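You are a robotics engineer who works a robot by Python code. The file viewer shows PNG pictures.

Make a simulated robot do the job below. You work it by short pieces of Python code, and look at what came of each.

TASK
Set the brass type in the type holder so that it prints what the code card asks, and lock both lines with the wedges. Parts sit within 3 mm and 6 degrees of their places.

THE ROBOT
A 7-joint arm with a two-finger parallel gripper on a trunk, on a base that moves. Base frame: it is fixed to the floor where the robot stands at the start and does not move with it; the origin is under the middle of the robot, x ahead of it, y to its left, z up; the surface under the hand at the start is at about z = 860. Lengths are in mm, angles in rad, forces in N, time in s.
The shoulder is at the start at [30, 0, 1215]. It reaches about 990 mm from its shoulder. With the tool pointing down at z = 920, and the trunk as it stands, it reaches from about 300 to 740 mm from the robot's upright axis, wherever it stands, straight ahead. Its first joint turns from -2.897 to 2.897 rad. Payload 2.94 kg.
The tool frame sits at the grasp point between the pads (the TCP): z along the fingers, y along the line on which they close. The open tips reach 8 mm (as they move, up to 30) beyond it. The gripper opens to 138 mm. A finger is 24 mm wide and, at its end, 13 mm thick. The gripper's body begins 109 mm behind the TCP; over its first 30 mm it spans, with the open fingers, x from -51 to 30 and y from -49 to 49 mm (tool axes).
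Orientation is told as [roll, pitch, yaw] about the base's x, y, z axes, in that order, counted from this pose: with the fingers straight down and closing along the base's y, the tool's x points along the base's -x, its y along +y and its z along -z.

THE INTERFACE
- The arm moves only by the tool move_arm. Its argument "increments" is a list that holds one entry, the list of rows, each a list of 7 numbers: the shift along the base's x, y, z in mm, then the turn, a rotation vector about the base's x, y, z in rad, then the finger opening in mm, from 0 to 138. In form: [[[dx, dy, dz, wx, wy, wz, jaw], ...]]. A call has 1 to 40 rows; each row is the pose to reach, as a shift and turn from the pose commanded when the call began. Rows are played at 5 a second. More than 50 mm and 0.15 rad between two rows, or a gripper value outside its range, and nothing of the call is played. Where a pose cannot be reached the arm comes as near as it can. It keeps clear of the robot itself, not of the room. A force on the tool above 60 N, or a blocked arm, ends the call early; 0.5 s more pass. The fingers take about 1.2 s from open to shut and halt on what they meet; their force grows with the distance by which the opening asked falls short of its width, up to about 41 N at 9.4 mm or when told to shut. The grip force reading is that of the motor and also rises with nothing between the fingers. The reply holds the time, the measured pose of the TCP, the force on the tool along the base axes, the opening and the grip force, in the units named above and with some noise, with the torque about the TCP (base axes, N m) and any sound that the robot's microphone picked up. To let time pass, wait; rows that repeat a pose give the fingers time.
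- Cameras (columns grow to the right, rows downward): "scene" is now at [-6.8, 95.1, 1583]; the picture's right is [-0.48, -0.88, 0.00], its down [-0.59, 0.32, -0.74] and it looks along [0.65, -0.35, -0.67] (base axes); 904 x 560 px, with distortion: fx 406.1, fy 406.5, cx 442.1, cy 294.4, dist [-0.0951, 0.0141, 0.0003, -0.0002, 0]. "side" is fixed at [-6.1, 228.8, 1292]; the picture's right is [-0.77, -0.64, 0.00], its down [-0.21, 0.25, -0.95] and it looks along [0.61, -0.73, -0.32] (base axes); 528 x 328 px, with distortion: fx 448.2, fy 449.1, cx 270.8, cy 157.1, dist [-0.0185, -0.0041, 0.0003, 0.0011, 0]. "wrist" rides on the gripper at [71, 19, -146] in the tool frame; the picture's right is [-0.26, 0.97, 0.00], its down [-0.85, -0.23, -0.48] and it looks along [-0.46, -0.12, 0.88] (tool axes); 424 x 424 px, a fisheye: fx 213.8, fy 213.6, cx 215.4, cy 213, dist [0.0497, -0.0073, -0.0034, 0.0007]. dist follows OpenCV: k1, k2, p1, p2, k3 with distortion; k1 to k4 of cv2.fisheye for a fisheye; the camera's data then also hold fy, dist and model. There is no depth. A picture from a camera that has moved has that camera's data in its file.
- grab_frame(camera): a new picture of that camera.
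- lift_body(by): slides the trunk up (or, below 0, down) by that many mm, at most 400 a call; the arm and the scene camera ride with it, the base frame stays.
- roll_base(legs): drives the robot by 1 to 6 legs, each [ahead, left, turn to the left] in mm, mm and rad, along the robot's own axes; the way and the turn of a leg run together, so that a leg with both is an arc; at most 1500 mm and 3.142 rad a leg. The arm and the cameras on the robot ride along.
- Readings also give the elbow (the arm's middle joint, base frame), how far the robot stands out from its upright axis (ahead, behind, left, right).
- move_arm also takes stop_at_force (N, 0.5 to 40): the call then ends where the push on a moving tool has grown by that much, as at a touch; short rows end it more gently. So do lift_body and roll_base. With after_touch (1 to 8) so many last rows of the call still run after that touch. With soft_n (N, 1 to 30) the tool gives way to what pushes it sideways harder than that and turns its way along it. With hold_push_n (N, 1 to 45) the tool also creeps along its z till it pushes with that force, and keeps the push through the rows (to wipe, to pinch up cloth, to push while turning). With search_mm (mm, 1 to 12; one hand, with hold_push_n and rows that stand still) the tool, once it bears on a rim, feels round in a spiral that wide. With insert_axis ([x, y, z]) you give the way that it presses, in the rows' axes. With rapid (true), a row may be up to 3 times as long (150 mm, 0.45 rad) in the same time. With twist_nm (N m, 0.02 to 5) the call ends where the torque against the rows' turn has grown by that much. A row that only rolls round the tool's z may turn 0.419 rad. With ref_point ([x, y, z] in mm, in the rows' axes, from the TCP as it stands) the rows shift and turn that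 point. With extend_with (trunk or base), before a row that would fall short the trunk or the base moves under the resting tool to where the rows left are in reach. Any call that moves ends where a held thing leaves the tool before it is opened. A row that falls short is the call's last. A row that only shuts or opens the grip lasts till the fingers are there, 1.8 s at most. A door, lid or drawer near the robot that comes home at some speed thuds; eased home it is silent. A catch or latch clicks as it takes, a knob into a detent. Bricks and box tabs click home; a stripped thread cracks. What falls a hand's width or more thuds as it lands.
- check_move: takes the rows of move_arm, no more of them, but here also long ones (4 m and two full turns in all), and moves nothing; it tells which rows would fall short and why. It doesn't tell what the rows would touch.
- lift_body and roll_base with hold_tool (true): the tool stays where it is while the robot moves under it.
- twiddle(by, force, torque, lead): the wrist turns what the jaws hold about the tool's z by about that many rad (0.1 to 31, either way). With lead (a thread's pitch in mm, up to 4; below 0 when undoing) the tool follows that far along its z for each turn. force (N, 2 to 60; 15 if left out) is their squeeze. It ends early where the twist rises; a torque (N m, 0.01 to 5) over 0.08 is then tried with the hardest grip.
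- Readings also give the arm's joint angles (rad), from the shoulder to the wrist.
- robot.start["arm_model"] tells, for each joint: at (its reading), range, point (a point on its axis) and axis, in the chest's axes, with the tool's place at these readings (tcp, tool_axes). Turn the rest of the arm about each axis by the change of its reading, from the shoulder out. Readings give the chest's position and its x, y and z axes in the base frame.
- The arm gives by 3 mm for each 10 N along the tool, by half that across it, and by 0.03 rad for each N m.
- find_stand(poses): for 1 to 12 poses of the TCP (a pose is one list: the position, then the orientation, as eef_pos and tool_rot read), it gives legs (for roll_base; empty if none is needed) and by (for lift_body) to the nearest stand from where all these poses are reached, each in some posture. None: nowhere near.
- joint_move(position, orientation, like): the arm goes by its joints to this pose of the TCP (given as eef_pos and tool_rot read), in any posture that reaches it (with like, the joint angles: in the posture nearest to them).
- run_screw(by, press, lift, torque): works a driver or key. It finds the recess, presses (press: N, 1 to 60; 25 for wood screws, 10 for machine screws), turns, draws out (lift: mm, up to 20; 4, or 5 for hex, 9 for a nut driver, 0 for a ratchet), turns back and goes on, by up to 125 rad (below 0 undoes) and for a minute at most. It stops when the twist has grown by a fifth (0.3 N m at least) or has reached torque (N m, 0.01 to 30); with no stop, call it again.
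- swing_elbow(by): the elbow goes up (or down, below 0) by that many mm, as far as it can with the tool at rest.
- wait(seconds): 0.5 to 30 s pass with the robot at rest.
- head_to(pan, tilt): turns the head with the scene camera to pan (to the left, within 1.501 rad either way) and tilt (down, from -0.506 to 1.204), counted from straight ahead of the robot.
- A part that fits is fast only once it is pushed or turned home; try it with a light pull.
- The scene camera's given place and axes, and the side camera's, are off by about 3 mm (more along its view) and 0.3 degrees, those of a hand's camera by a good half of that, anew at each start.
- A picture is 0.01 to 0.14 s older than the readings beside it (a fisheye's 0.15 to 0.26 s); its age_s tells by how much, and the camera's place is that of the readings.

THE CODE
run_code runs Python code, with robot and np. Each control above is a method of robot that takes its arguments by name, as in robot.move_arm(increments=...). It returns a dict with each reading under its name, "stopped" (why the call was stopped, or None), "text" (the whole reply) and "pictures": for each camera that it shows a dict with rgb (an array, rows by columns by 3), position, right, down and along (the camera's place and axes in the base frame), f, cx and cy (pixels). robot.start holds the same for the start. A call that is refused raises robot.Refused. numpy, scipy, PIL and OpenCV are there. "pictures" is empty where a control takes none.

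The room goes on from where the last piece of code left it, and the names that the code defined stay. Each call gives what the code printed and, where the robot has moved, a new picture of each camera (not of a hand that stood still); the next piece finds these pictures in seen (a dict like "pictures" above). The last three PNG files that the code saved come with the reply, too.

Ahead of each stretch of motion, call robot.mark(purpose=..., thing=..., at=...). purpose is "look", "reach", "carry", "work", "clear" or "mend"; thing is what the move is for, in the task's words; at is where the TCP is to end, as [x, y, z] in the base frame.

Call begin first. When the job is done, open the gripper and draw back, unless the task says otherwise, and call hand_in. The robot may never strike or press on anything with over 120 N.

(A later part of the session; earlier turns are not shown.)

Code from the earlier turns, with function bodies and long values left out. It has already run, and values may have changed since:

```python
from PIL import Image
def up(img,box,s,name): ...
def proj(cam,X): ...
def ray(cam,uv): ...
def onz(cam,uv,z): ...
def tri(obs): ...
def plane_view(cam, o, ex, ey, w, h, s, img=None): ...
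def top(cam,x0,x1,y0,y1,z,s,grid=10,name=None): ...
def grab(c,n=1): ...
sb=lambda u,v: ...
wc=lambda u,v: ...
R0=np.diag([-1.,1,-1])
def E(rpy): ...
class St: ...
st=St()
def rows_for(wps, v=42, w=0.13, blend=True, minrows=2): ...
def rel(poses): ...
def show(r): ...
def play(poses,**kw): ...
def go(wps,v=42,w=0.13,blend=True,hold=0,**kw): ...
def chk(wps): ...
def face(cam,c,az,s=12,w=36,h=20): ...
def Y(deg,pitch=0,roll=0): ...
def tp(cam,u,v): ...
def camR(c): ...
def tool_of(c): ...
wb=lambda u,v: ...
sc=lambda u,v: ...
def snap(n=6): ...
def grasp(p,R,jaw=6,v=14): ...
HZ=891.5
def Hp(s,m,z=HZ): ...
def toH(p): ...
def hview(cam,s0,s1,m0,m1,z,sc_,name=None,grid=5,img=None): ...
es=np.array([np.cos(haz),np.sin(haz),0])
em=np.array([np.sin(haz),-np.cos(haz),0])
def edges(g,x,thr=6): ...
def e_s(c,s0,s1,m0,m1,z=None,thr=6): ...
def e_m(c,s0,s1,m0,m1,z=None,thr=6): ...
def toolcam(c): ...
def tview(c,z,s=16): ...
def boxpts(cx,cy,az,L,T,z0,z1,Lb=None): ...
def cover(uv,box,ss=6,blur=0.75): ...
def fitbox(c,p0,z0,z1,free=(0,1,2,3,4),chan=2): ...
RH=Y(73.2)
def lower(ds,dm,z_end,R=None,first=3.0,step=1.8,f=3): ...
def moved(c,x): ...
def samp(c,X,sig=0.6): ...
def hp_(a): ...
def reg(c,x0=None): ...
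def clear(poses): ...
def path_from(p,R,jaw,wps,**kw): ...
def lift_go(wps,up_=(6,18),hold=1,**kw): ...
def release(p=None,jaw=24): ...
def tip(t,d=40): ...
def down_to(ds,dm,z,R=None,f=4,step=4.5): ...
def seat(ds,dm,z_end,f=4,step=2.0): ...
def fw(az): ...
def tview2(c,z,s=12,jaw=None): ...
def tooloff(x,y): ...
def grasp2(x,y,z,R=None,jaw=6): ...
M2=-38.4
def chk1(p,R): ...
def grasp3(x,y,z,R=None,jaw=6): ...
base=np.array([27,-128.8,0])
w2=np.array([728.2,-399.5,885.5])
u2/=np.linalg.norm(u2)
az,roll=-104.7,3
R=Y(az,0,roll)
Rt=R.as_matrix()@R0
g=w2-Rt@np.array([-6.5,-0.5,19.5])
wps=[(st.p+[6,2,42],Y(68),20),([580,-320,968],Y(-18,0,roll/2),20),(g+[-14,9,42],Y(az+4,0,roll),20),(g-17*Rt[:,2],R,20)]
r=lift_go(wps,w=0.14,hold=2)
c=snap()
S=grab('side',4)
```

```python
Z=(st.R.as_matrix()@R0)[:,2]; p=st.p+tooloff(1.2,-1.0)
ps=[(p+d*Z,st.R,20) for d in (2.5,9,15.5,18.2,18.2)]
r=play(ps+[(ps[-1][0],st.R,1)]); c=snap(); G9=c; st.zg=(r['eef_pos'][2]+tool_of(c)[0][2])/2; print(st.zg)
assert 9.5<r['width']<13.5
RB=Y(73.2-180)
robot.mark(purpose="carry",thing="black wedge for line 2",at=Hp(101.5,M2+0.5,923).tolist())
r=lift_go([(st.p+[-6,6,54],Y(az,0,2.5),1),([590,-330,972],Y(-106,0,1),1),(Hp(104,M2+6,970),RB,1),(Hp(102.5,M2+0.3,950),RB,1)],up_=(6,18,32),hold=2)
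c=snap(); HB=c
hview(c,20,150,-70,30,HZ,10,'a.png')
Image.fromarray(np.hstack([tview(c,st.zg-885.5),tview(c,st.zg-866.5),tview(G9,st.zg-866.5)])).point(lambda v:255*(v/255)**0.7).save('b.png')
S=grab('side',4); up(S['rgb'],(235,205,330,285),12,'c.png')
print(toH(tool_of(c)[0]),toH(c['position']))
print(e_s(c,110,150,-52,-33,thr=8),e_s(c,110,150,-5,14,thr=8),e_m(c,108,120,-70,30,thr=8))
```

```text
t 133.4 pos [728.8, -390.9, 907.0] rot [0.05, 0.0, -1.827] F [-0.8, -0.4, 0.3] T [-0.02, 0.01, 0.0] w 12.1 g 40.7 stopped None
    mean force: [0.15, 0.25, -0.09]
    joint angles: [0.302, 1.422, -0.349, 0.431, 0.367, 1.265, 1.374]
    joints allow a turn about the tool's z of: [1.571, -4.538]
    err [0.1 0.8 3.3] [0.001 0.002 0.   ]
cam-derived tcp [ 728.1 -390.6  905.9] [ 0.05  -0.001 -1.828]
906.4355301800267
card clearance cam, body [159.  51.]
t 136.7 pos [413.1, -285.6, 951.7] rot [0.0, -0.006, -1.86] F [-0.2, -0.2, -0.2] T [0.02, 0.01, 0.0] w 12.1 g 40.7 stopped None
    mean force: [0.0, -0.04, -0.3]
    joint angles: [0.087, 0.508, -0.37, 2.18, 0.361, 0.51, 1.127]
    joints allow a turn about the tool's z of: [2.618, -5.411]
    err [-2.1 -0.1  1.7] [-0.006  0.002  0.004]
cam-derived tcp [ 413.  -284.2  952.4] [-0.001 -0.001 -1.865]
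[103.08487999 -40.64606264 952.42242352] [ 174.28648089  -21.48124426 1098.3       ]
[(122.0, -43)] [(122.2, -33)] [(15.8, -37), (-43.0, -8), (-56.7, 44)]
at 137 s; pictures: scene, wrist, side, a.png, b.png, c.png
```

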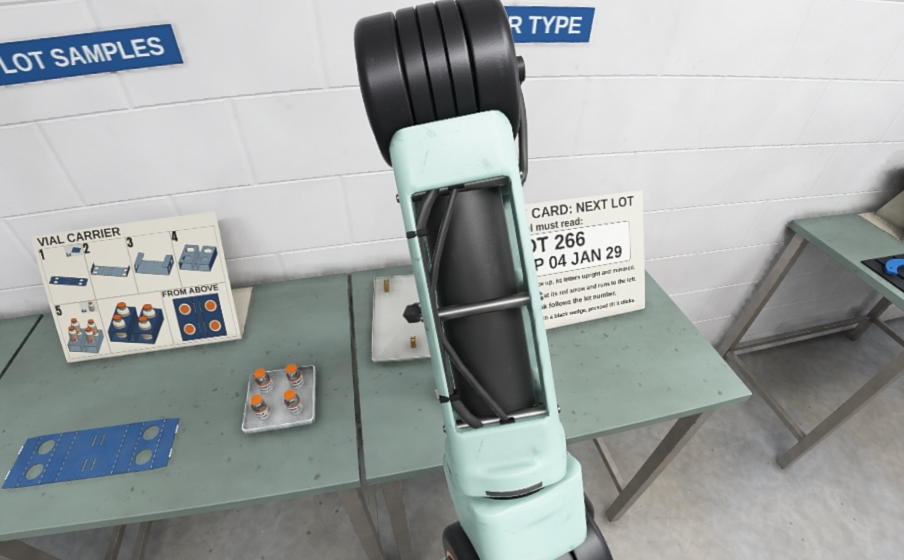

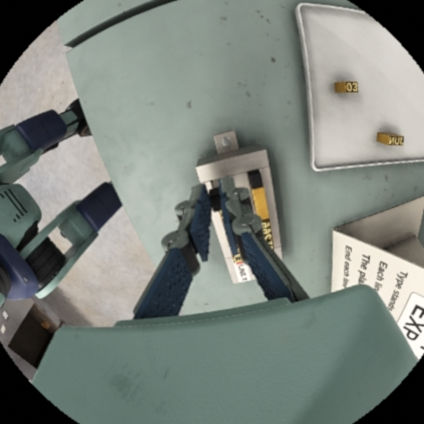

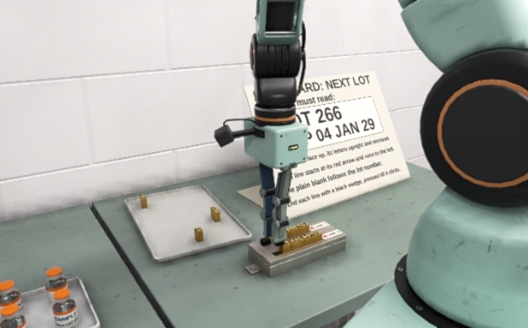

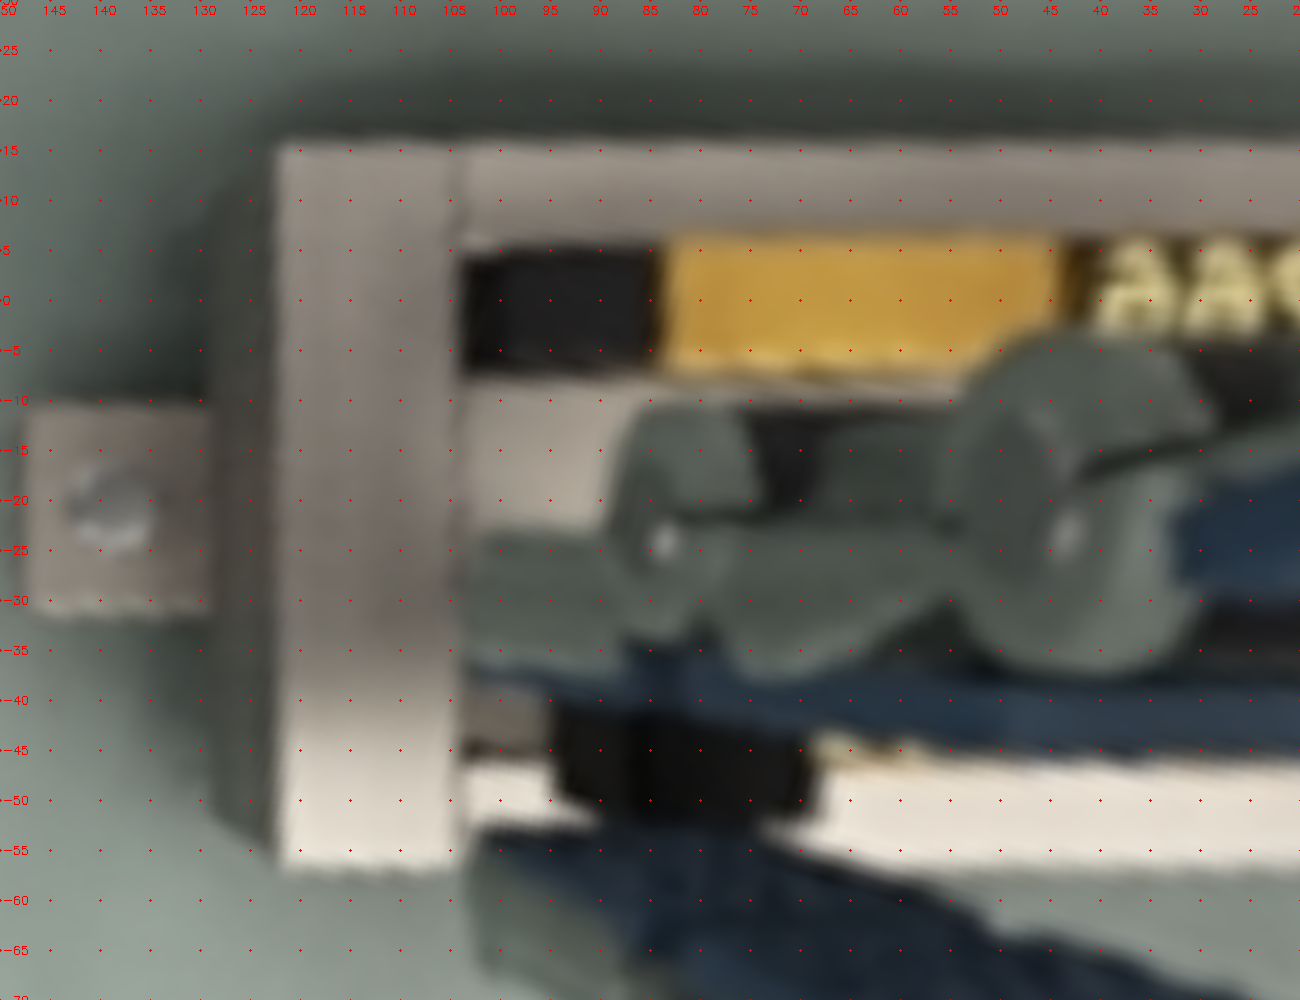

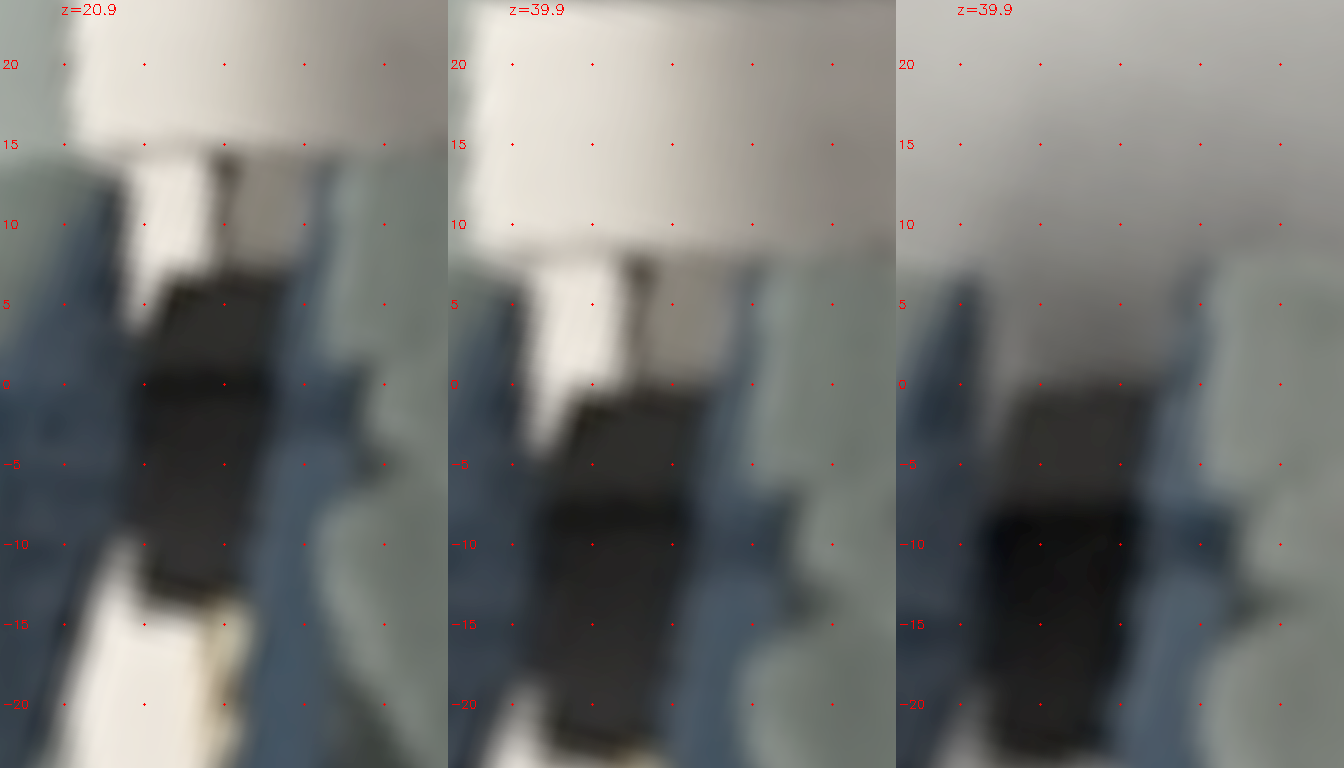

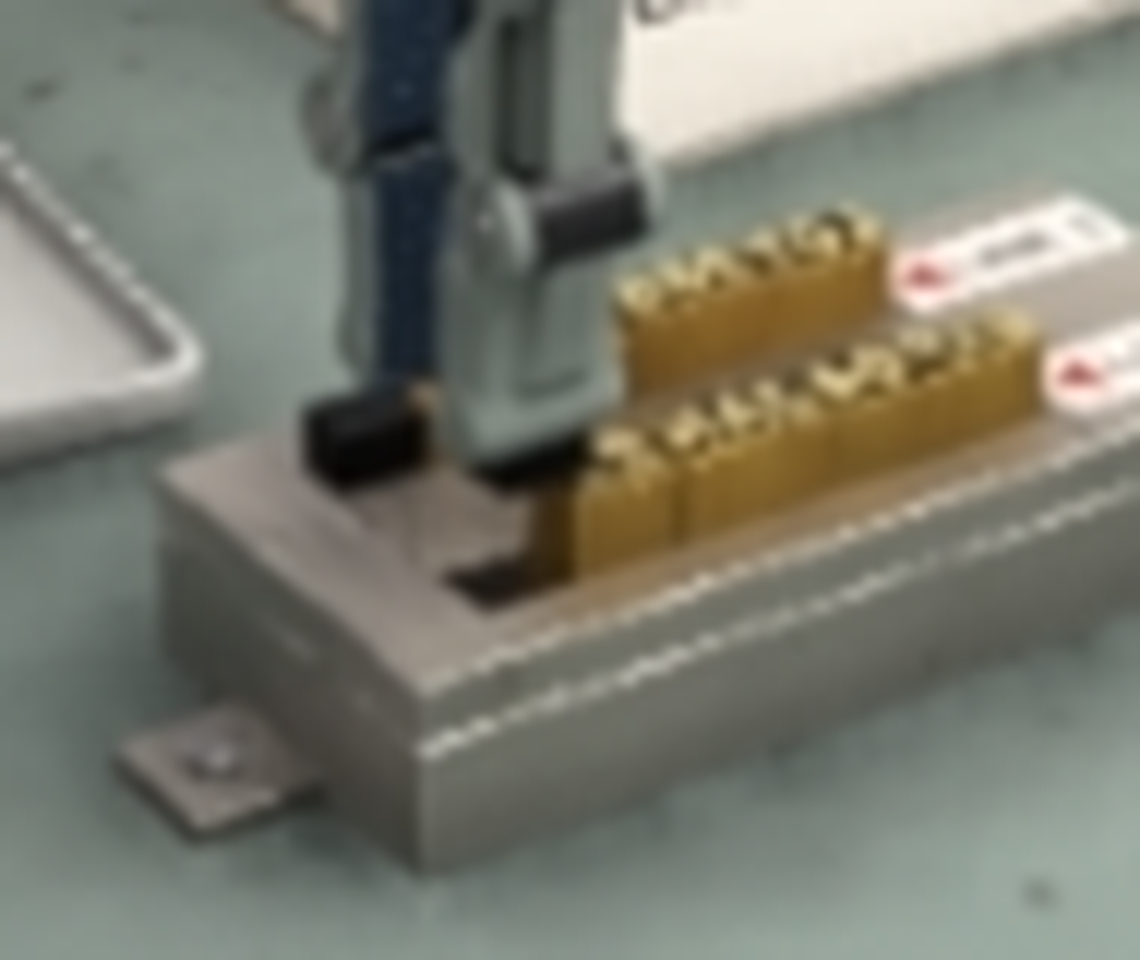

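```python
def regB(c):
    s_=np.mean([max(e_s(c,115,128,a,b,thr=8),key=lambda e:abs(e[1]))[0] for a,b in ((-52,-33),(-5,14))])
    m1=max(e_m(c,110,120,8,25,thr=8),key=lambda e:abs(e[1]))[0]; m0=max(e_m(c,113,120,-64,-50,thr=5),key=lambda e:abs(e[1]))[0]
    p,Rt=tool_of(c); q=toH(p+40*Rt[:,2])+[122.2-s_,-19.25-(m0+m1)/2,0]
    print('edges',s_,m1,m0,'tip',q.round(2)); return q
regB(HB)
p=st.p+1.4*es+1.9*em
r=play([(np.r_[p[:2],z],RB,1) for z in (949.5,947,943,939,935.5)],stop_at_force=4)
c=snap(); q=regB(c)
hview(c,20,150,-70,30,HZ,10,'a.png')
S=grab('side',4); up(S['rgb'],(235,205,330,285),12,'c.png')
```

```text
edges 122.1 15.7 -56.6 tip [103.13 -39.48 912.42]
t 138.1 pos [417.4, -284.4, 946.3] rot [0.0, -0.006, -1.86] F [0.0, 0.3, 0.4] T [0.01, 0.02, 0.01] w 12.1 g 41.1 stopped stopped in row 5: the force on the tool changed by as much as was asked; the commanded pose now lies on the row's line, as far along as the tool got
    joint angles: [0.093, 0.527, -0.36, 2.169, 0.372, 0.503, 1.126]
    joints allow a turn about the tool's z of: [2.618, -5.411]
    stopped in row 5: the force on the tool changed by as much as was asked; the commanded pose now lies on the row's line, as far along as the tool got
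cam-derived tcp [ 418.3 -284.1  946.7] [ 0.001 -0.002 -1.864]
edges 122.35 17.2 -55.2 tip [104.52 -35.77 906.72]
at 138 s; pictures: scene, wrist, side, a.png, c.png
```

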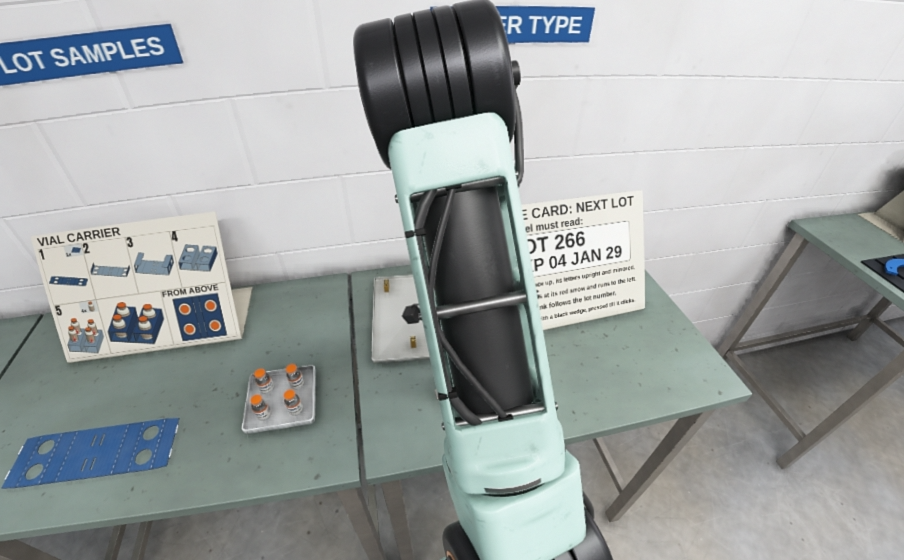

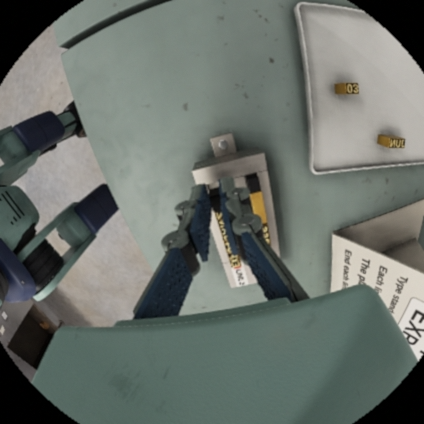

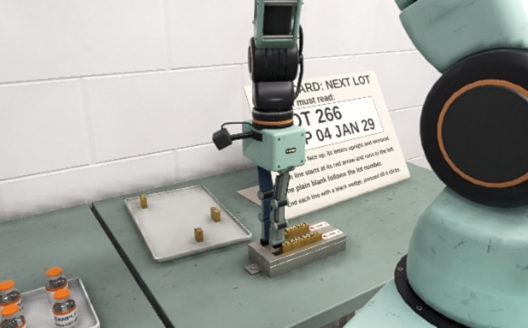

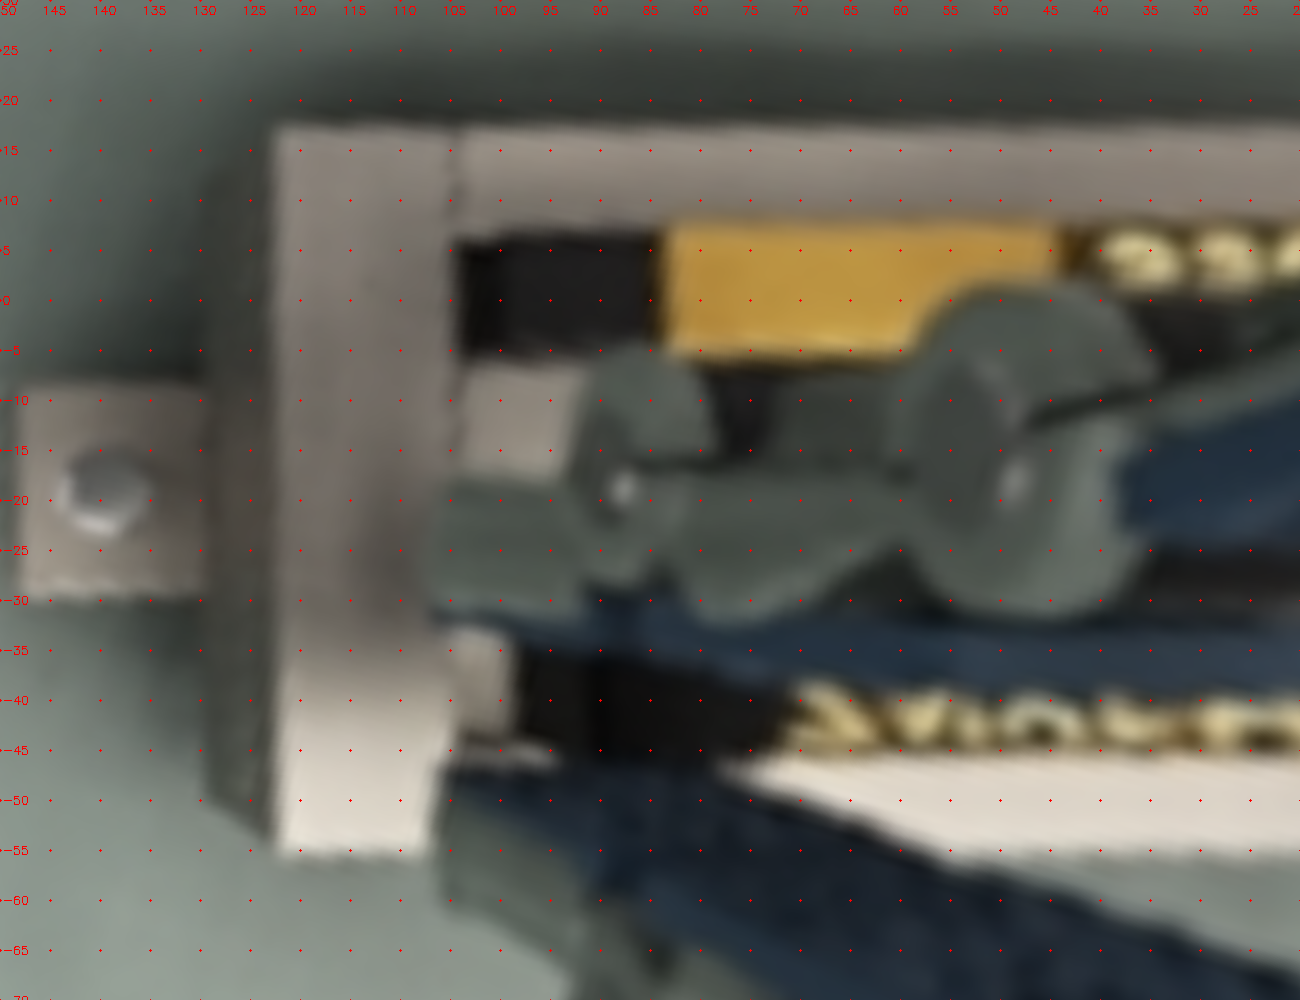

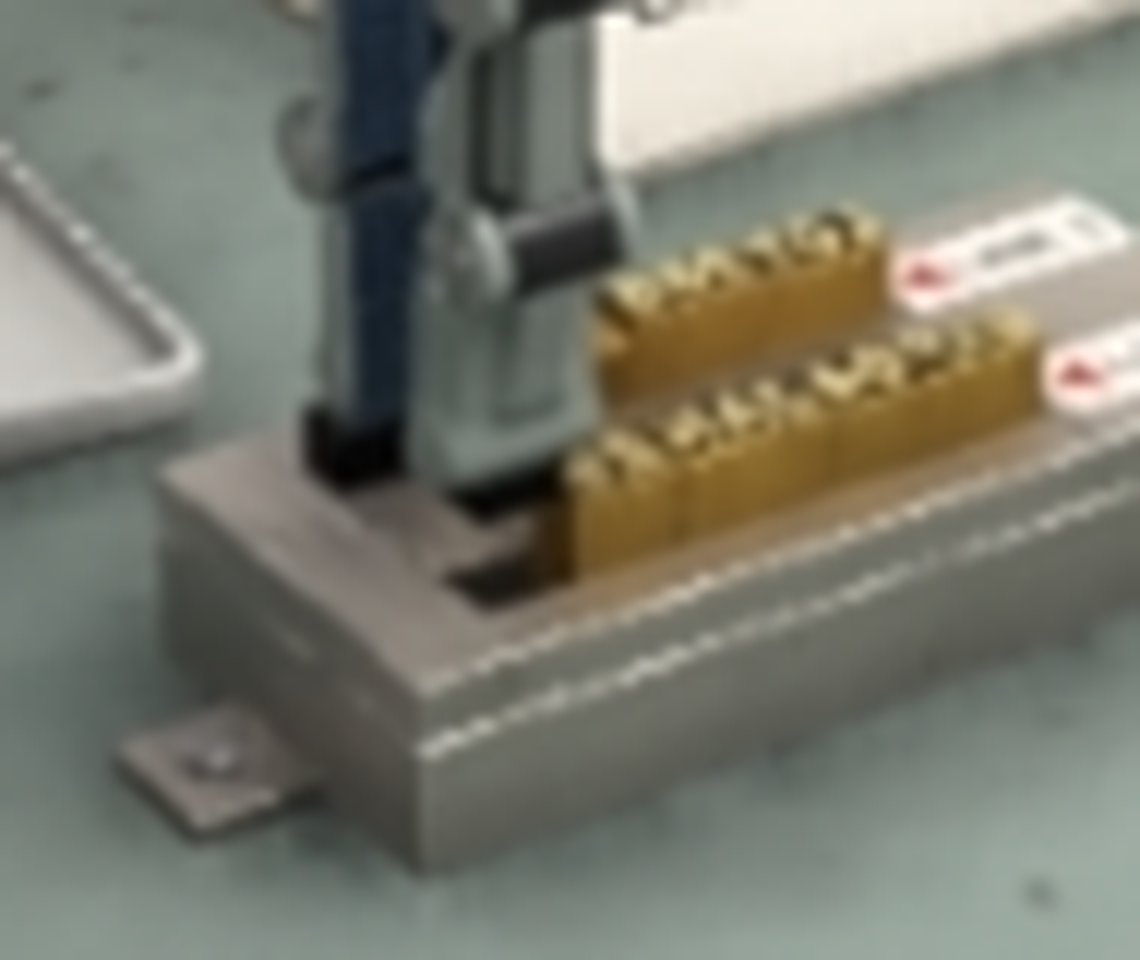

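```python
Image.fromarray(np.hstack([tview(HB,40),tview(c,40),tview(c,22.4)])).point(lambda v:255*(v/255)**0.7).save('b.png')
robot.mark(purpose="mend",thing="black wedge for line 2",at=Hp(105,M2+0.5,936).tolist())
p=st.p+1.6*es-1.6*em; z0=st.p[2]
r=play([(np.r_[p[:2],z0+d],RB,1) for d in (0.8,-0.5,-3.5,-7,-10.5)],stop_at_force=4)
c=snap(); q=regB(c)
hview(c,20,150,-70,30,HZ,10,'a.png')
S=grab('side',4); up(S['rgb'],(235,205,330,285),12,'c.png')
```

```text
t 139.5 pos [416.2, -282.9, 937.2] rot [0.002, -0.004, -1.863] F [-0.1, 0.2, -0.7] T [0.04, 0.01, 0.02] w 12.1 g 41.0 stopped None
    joint angles: [0.101, 0.546, -0.344, 2.176, 0.387, 0.475, 1.115]
    joints allow a turn about the tool's z of: [2.618, -5.411]
    err [-0.1 -0.5  1.4] [-0.004 -0.001  0.001]
cam-derived tcp [ 415.8 -282.2  936.3] [ 0.001 -0.002 -1.864]
edges 122.0 16.1 -55.8 tip [105.97 -37.9  896.32]
at 140 s; pictures: scene, wrist, side, b.png, a.png, c.png
```

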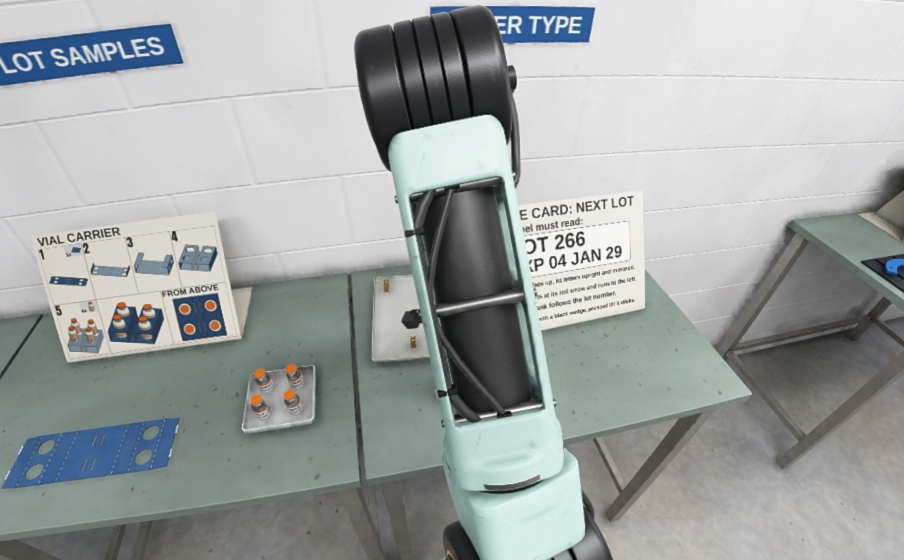

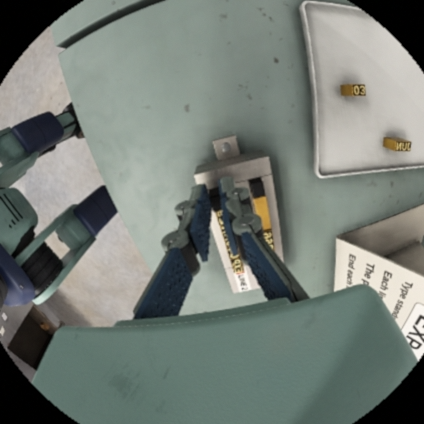

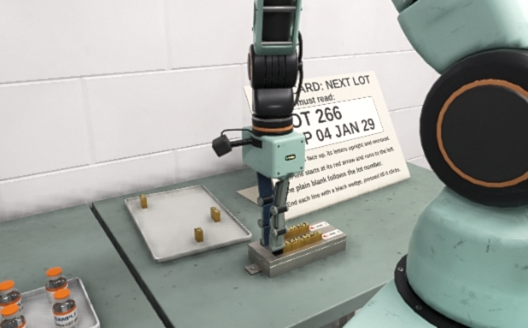

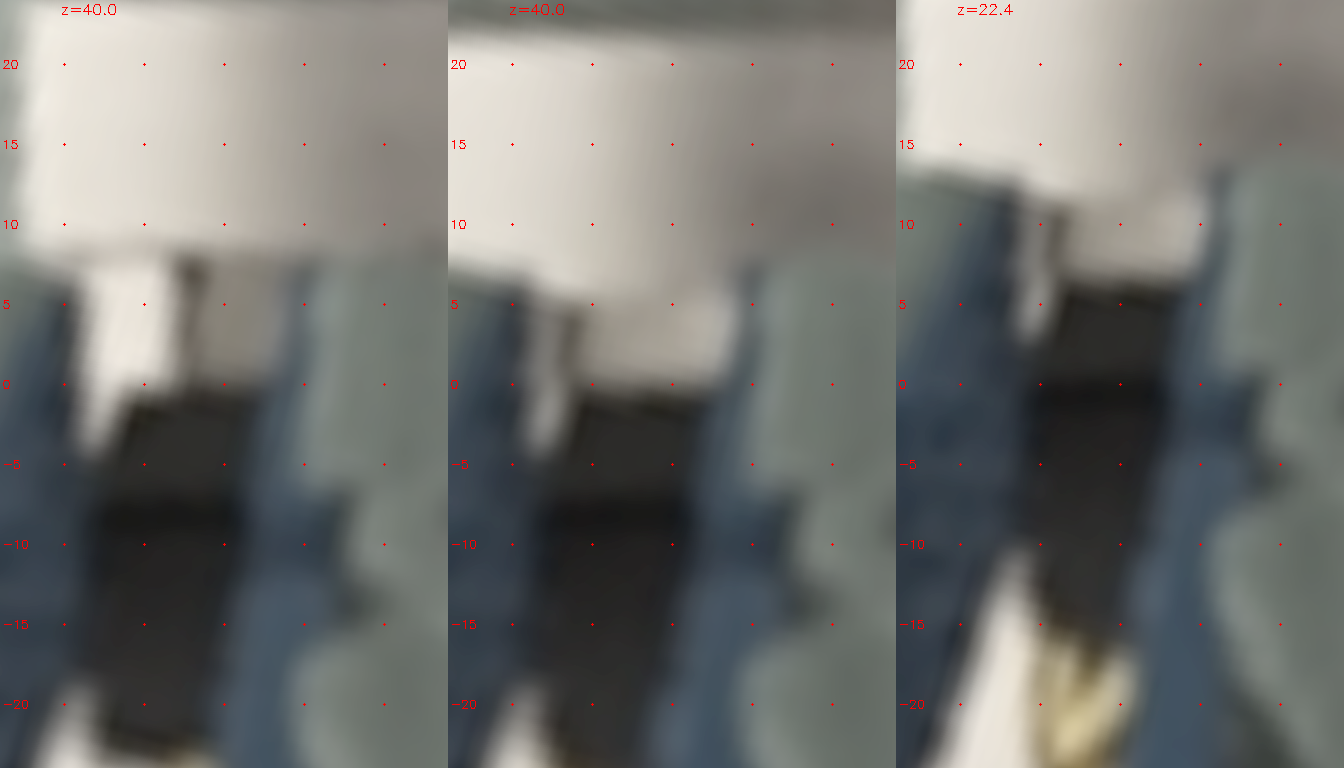

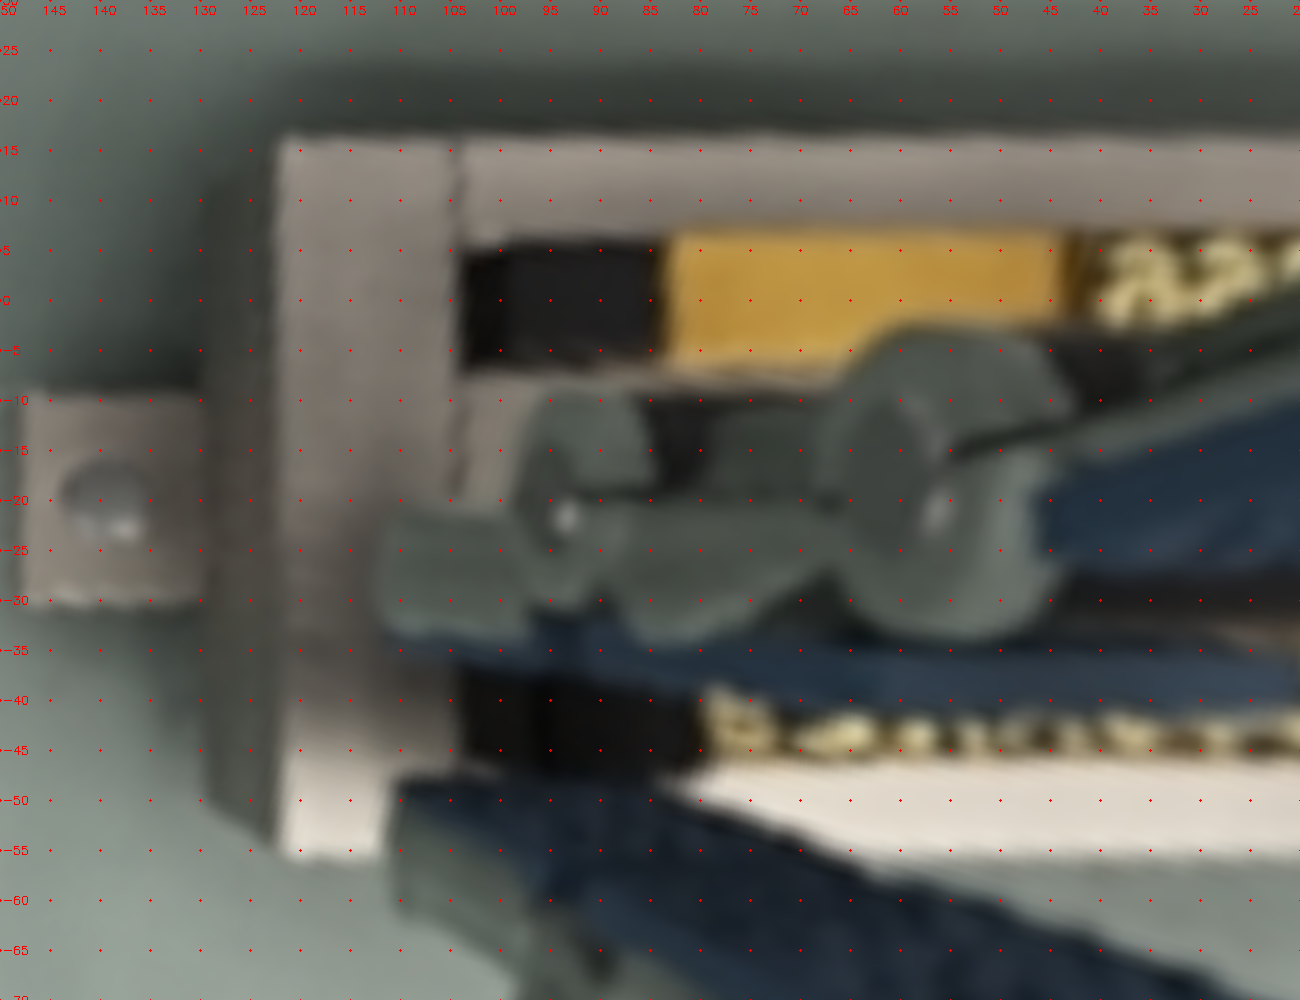

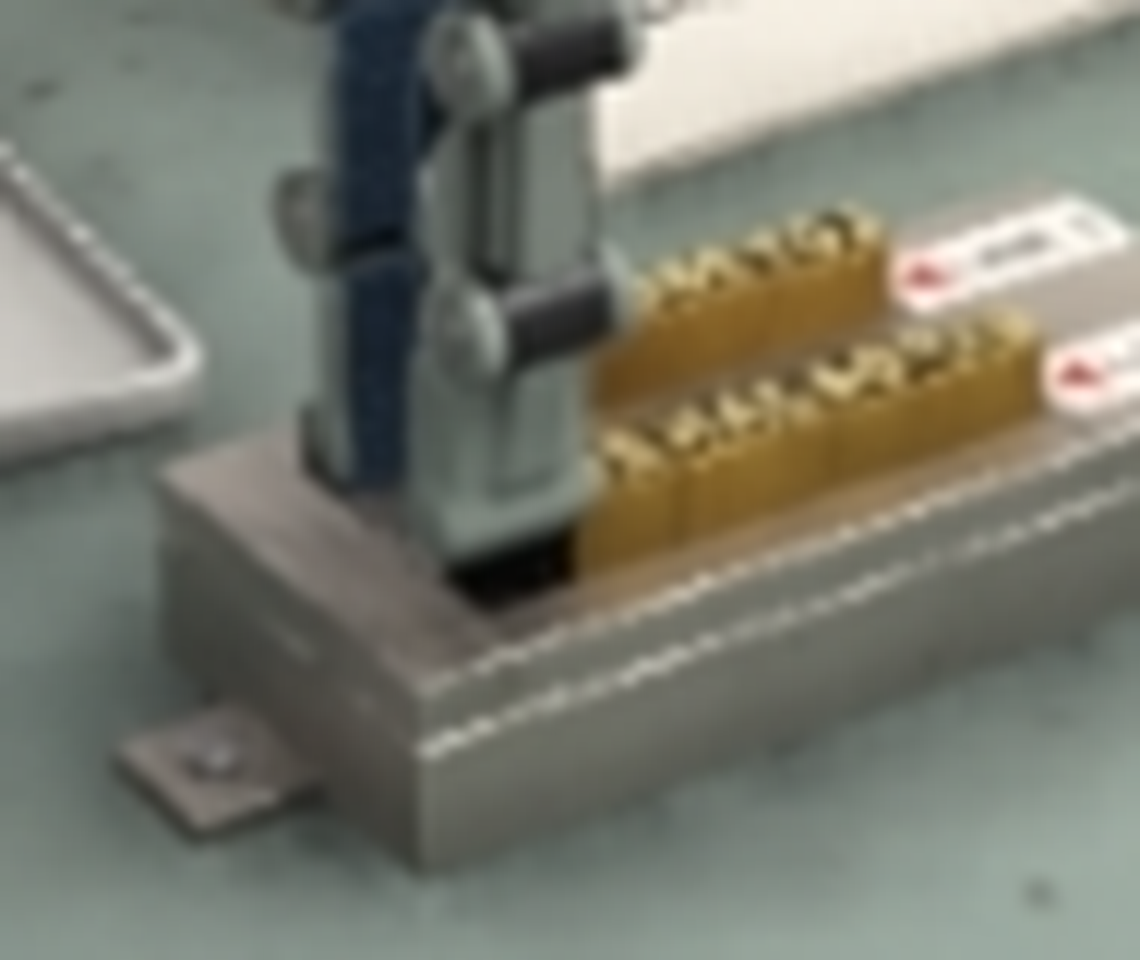

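```python
robot.mark(purpose="work",thing="black wedge for line 2",at=Hp(103.3,M2,923).tolist())
p=st.p-2.6*es+0.2*em; z0=st.p[2]
r=play([(np.r_[(p[:2]+st.p[:2])/2,z0-0.8],RB,1),(np.r_[p[:2],z0-1.8],RB,1)],stop_at_force=8)
c=snap(); q=regB(c)
if not r['stopped']:
    r=seat(np.clip(103.3-q[0],-1,1),np.clip(-37.7-q[1],-0.8,0.8),920.0,f=14,step=1.5)
    c=snap(); q=regB(c)
hview(c,20,150,-70,30,HZ,10,'a.png')
S=grab('side',4); up(S['rgb'],(235,205,330,285),12,'c.png')
```

```text
t 140.4 pos [415.7, -284.6, 934.0] rot [-0.001, -0.004, -1.86] F [-0.4, 0.4, -0.3] T [0.01, 0.03, 0.01] w 12.1 g 41.2 stopped None
    joint angles: [0.112, 0.553, -0.34, 2.175, 0.391, 0.469, 1.105]
    joints allow a turn about the tool's z of: [2.618, -5.411]
    err [-0.1  0.4  0. ] [-0.004  0.002  0.004]
cam-derived tcp [ 415.4 -285.7  934.1] [ 0.001 -0.002 -1.863]
edges 120.75 16.6 -55.4 tip [103.7  -37.71 894.12]
t 143.0 pos [416.6, -284.8, 924.2] rot [0.006, -0.003, -1.859] F [-0.7, 2.6, 11.6] T [-0.04, -0.03, 0.0] w 12.1 g 41.0 stopped None
    joint angles: [0.129, 0.578, -0.319, 2.175, 0.408, 0.44, 1.087]
    joints allow a turn about the tool's z of: [2.618, -5.411]
    heard: snap
    err [0.9 0.5 4.2] [-0.005 -0.005  0.005]
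cam-derived tcp [ 416.3 -285.2  924.6] [ 0.004 -0.002 -1.863]
edges 121.0 16.9 -55.2 tip [104.28 -37.11 884.56]
at 143 s; pictures: scene, wrist, side, a.png, c.png
```

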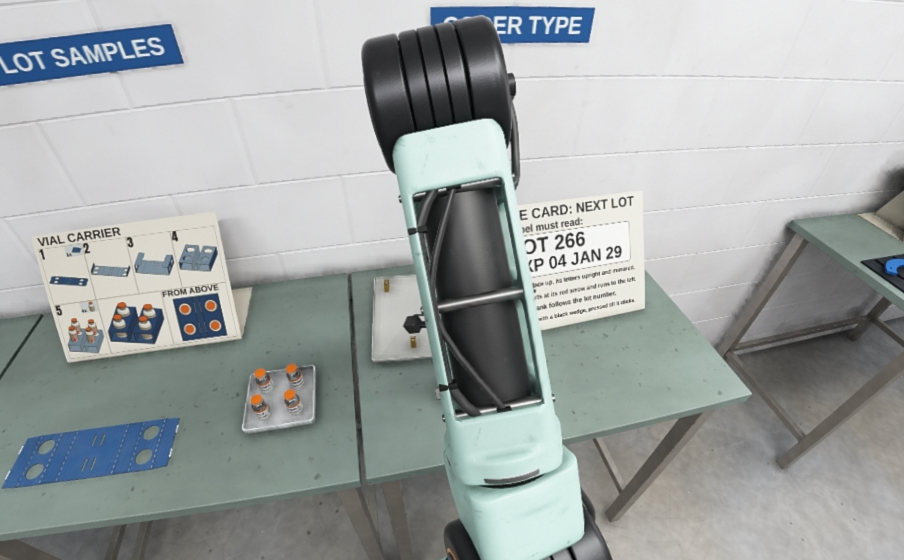

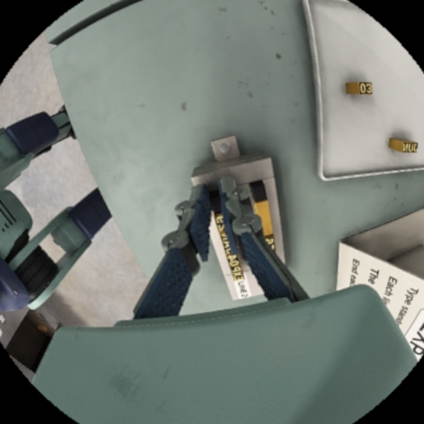

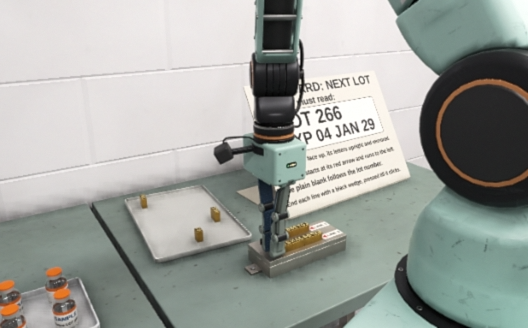

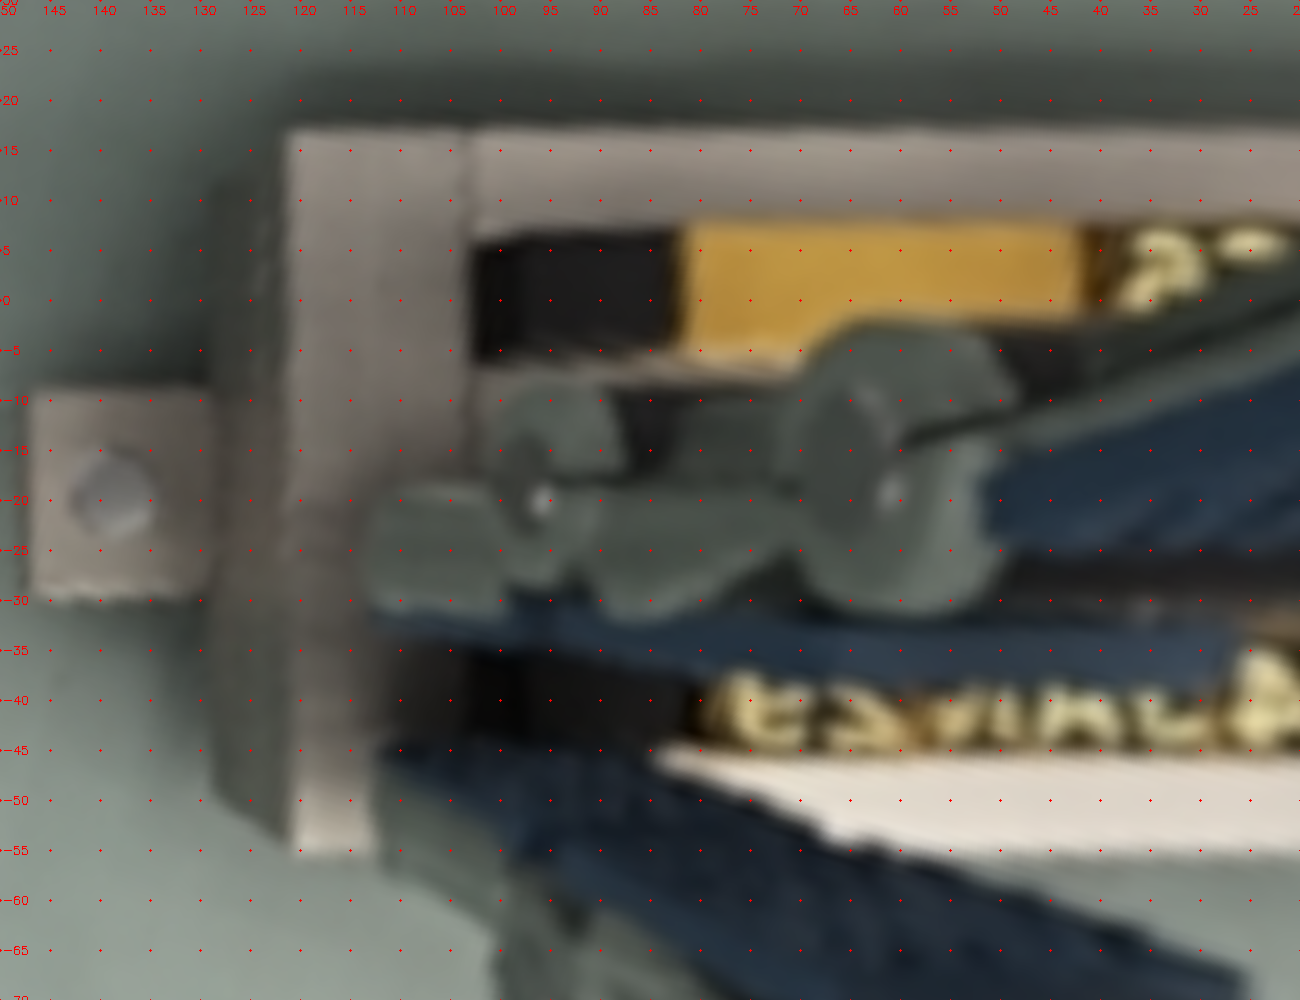

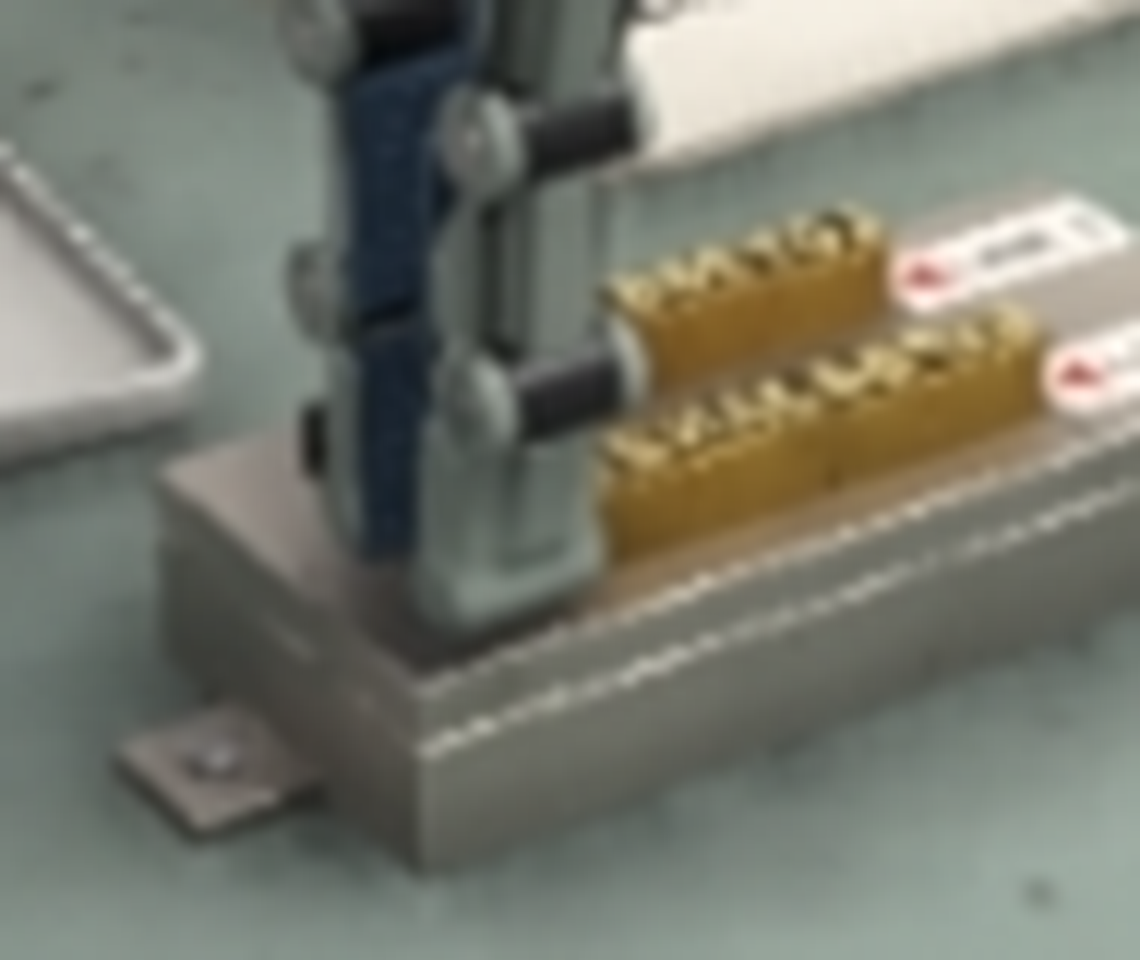

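```python
r=play([(st.p+0.6*es+[0,0,d],RB,1) for d in (3.5,6.6,6.6,6.6)])
c=snap(); q=regB(c)
S=grab('side',6); up(S['rgb'],(235,205,330,285),12,'c.png')
```

```text
t 143.9 pos [416.7, -284.9, 924.2] rot [0.0, -0.003, -1.861] F [-0.3, -0.9, -8.0] T [0.01, -0.12, 0.03] w 12.1 g 41.0 stopped None
    mean force: [0.51, -0.34, -8.09]
    joint angles: [0.124, 0.576, -0.323, 2.175, 0.407, 0.445, 1.093]
    joints allow a turn about the tool's z of: [2.618, -5.411]
    err [ 0.9 -0.1 -2.4] [-0.003  0.001  0.003]
cam-derived tcp [ 415.7 -284.7  925.4] [-0.002 -0.003 -1.863]
edges 121.0 16.2 -56.2 tip [104.46 -37.22 885.43]
at 144 s; pictures: scene, wrist, side, c.png
```

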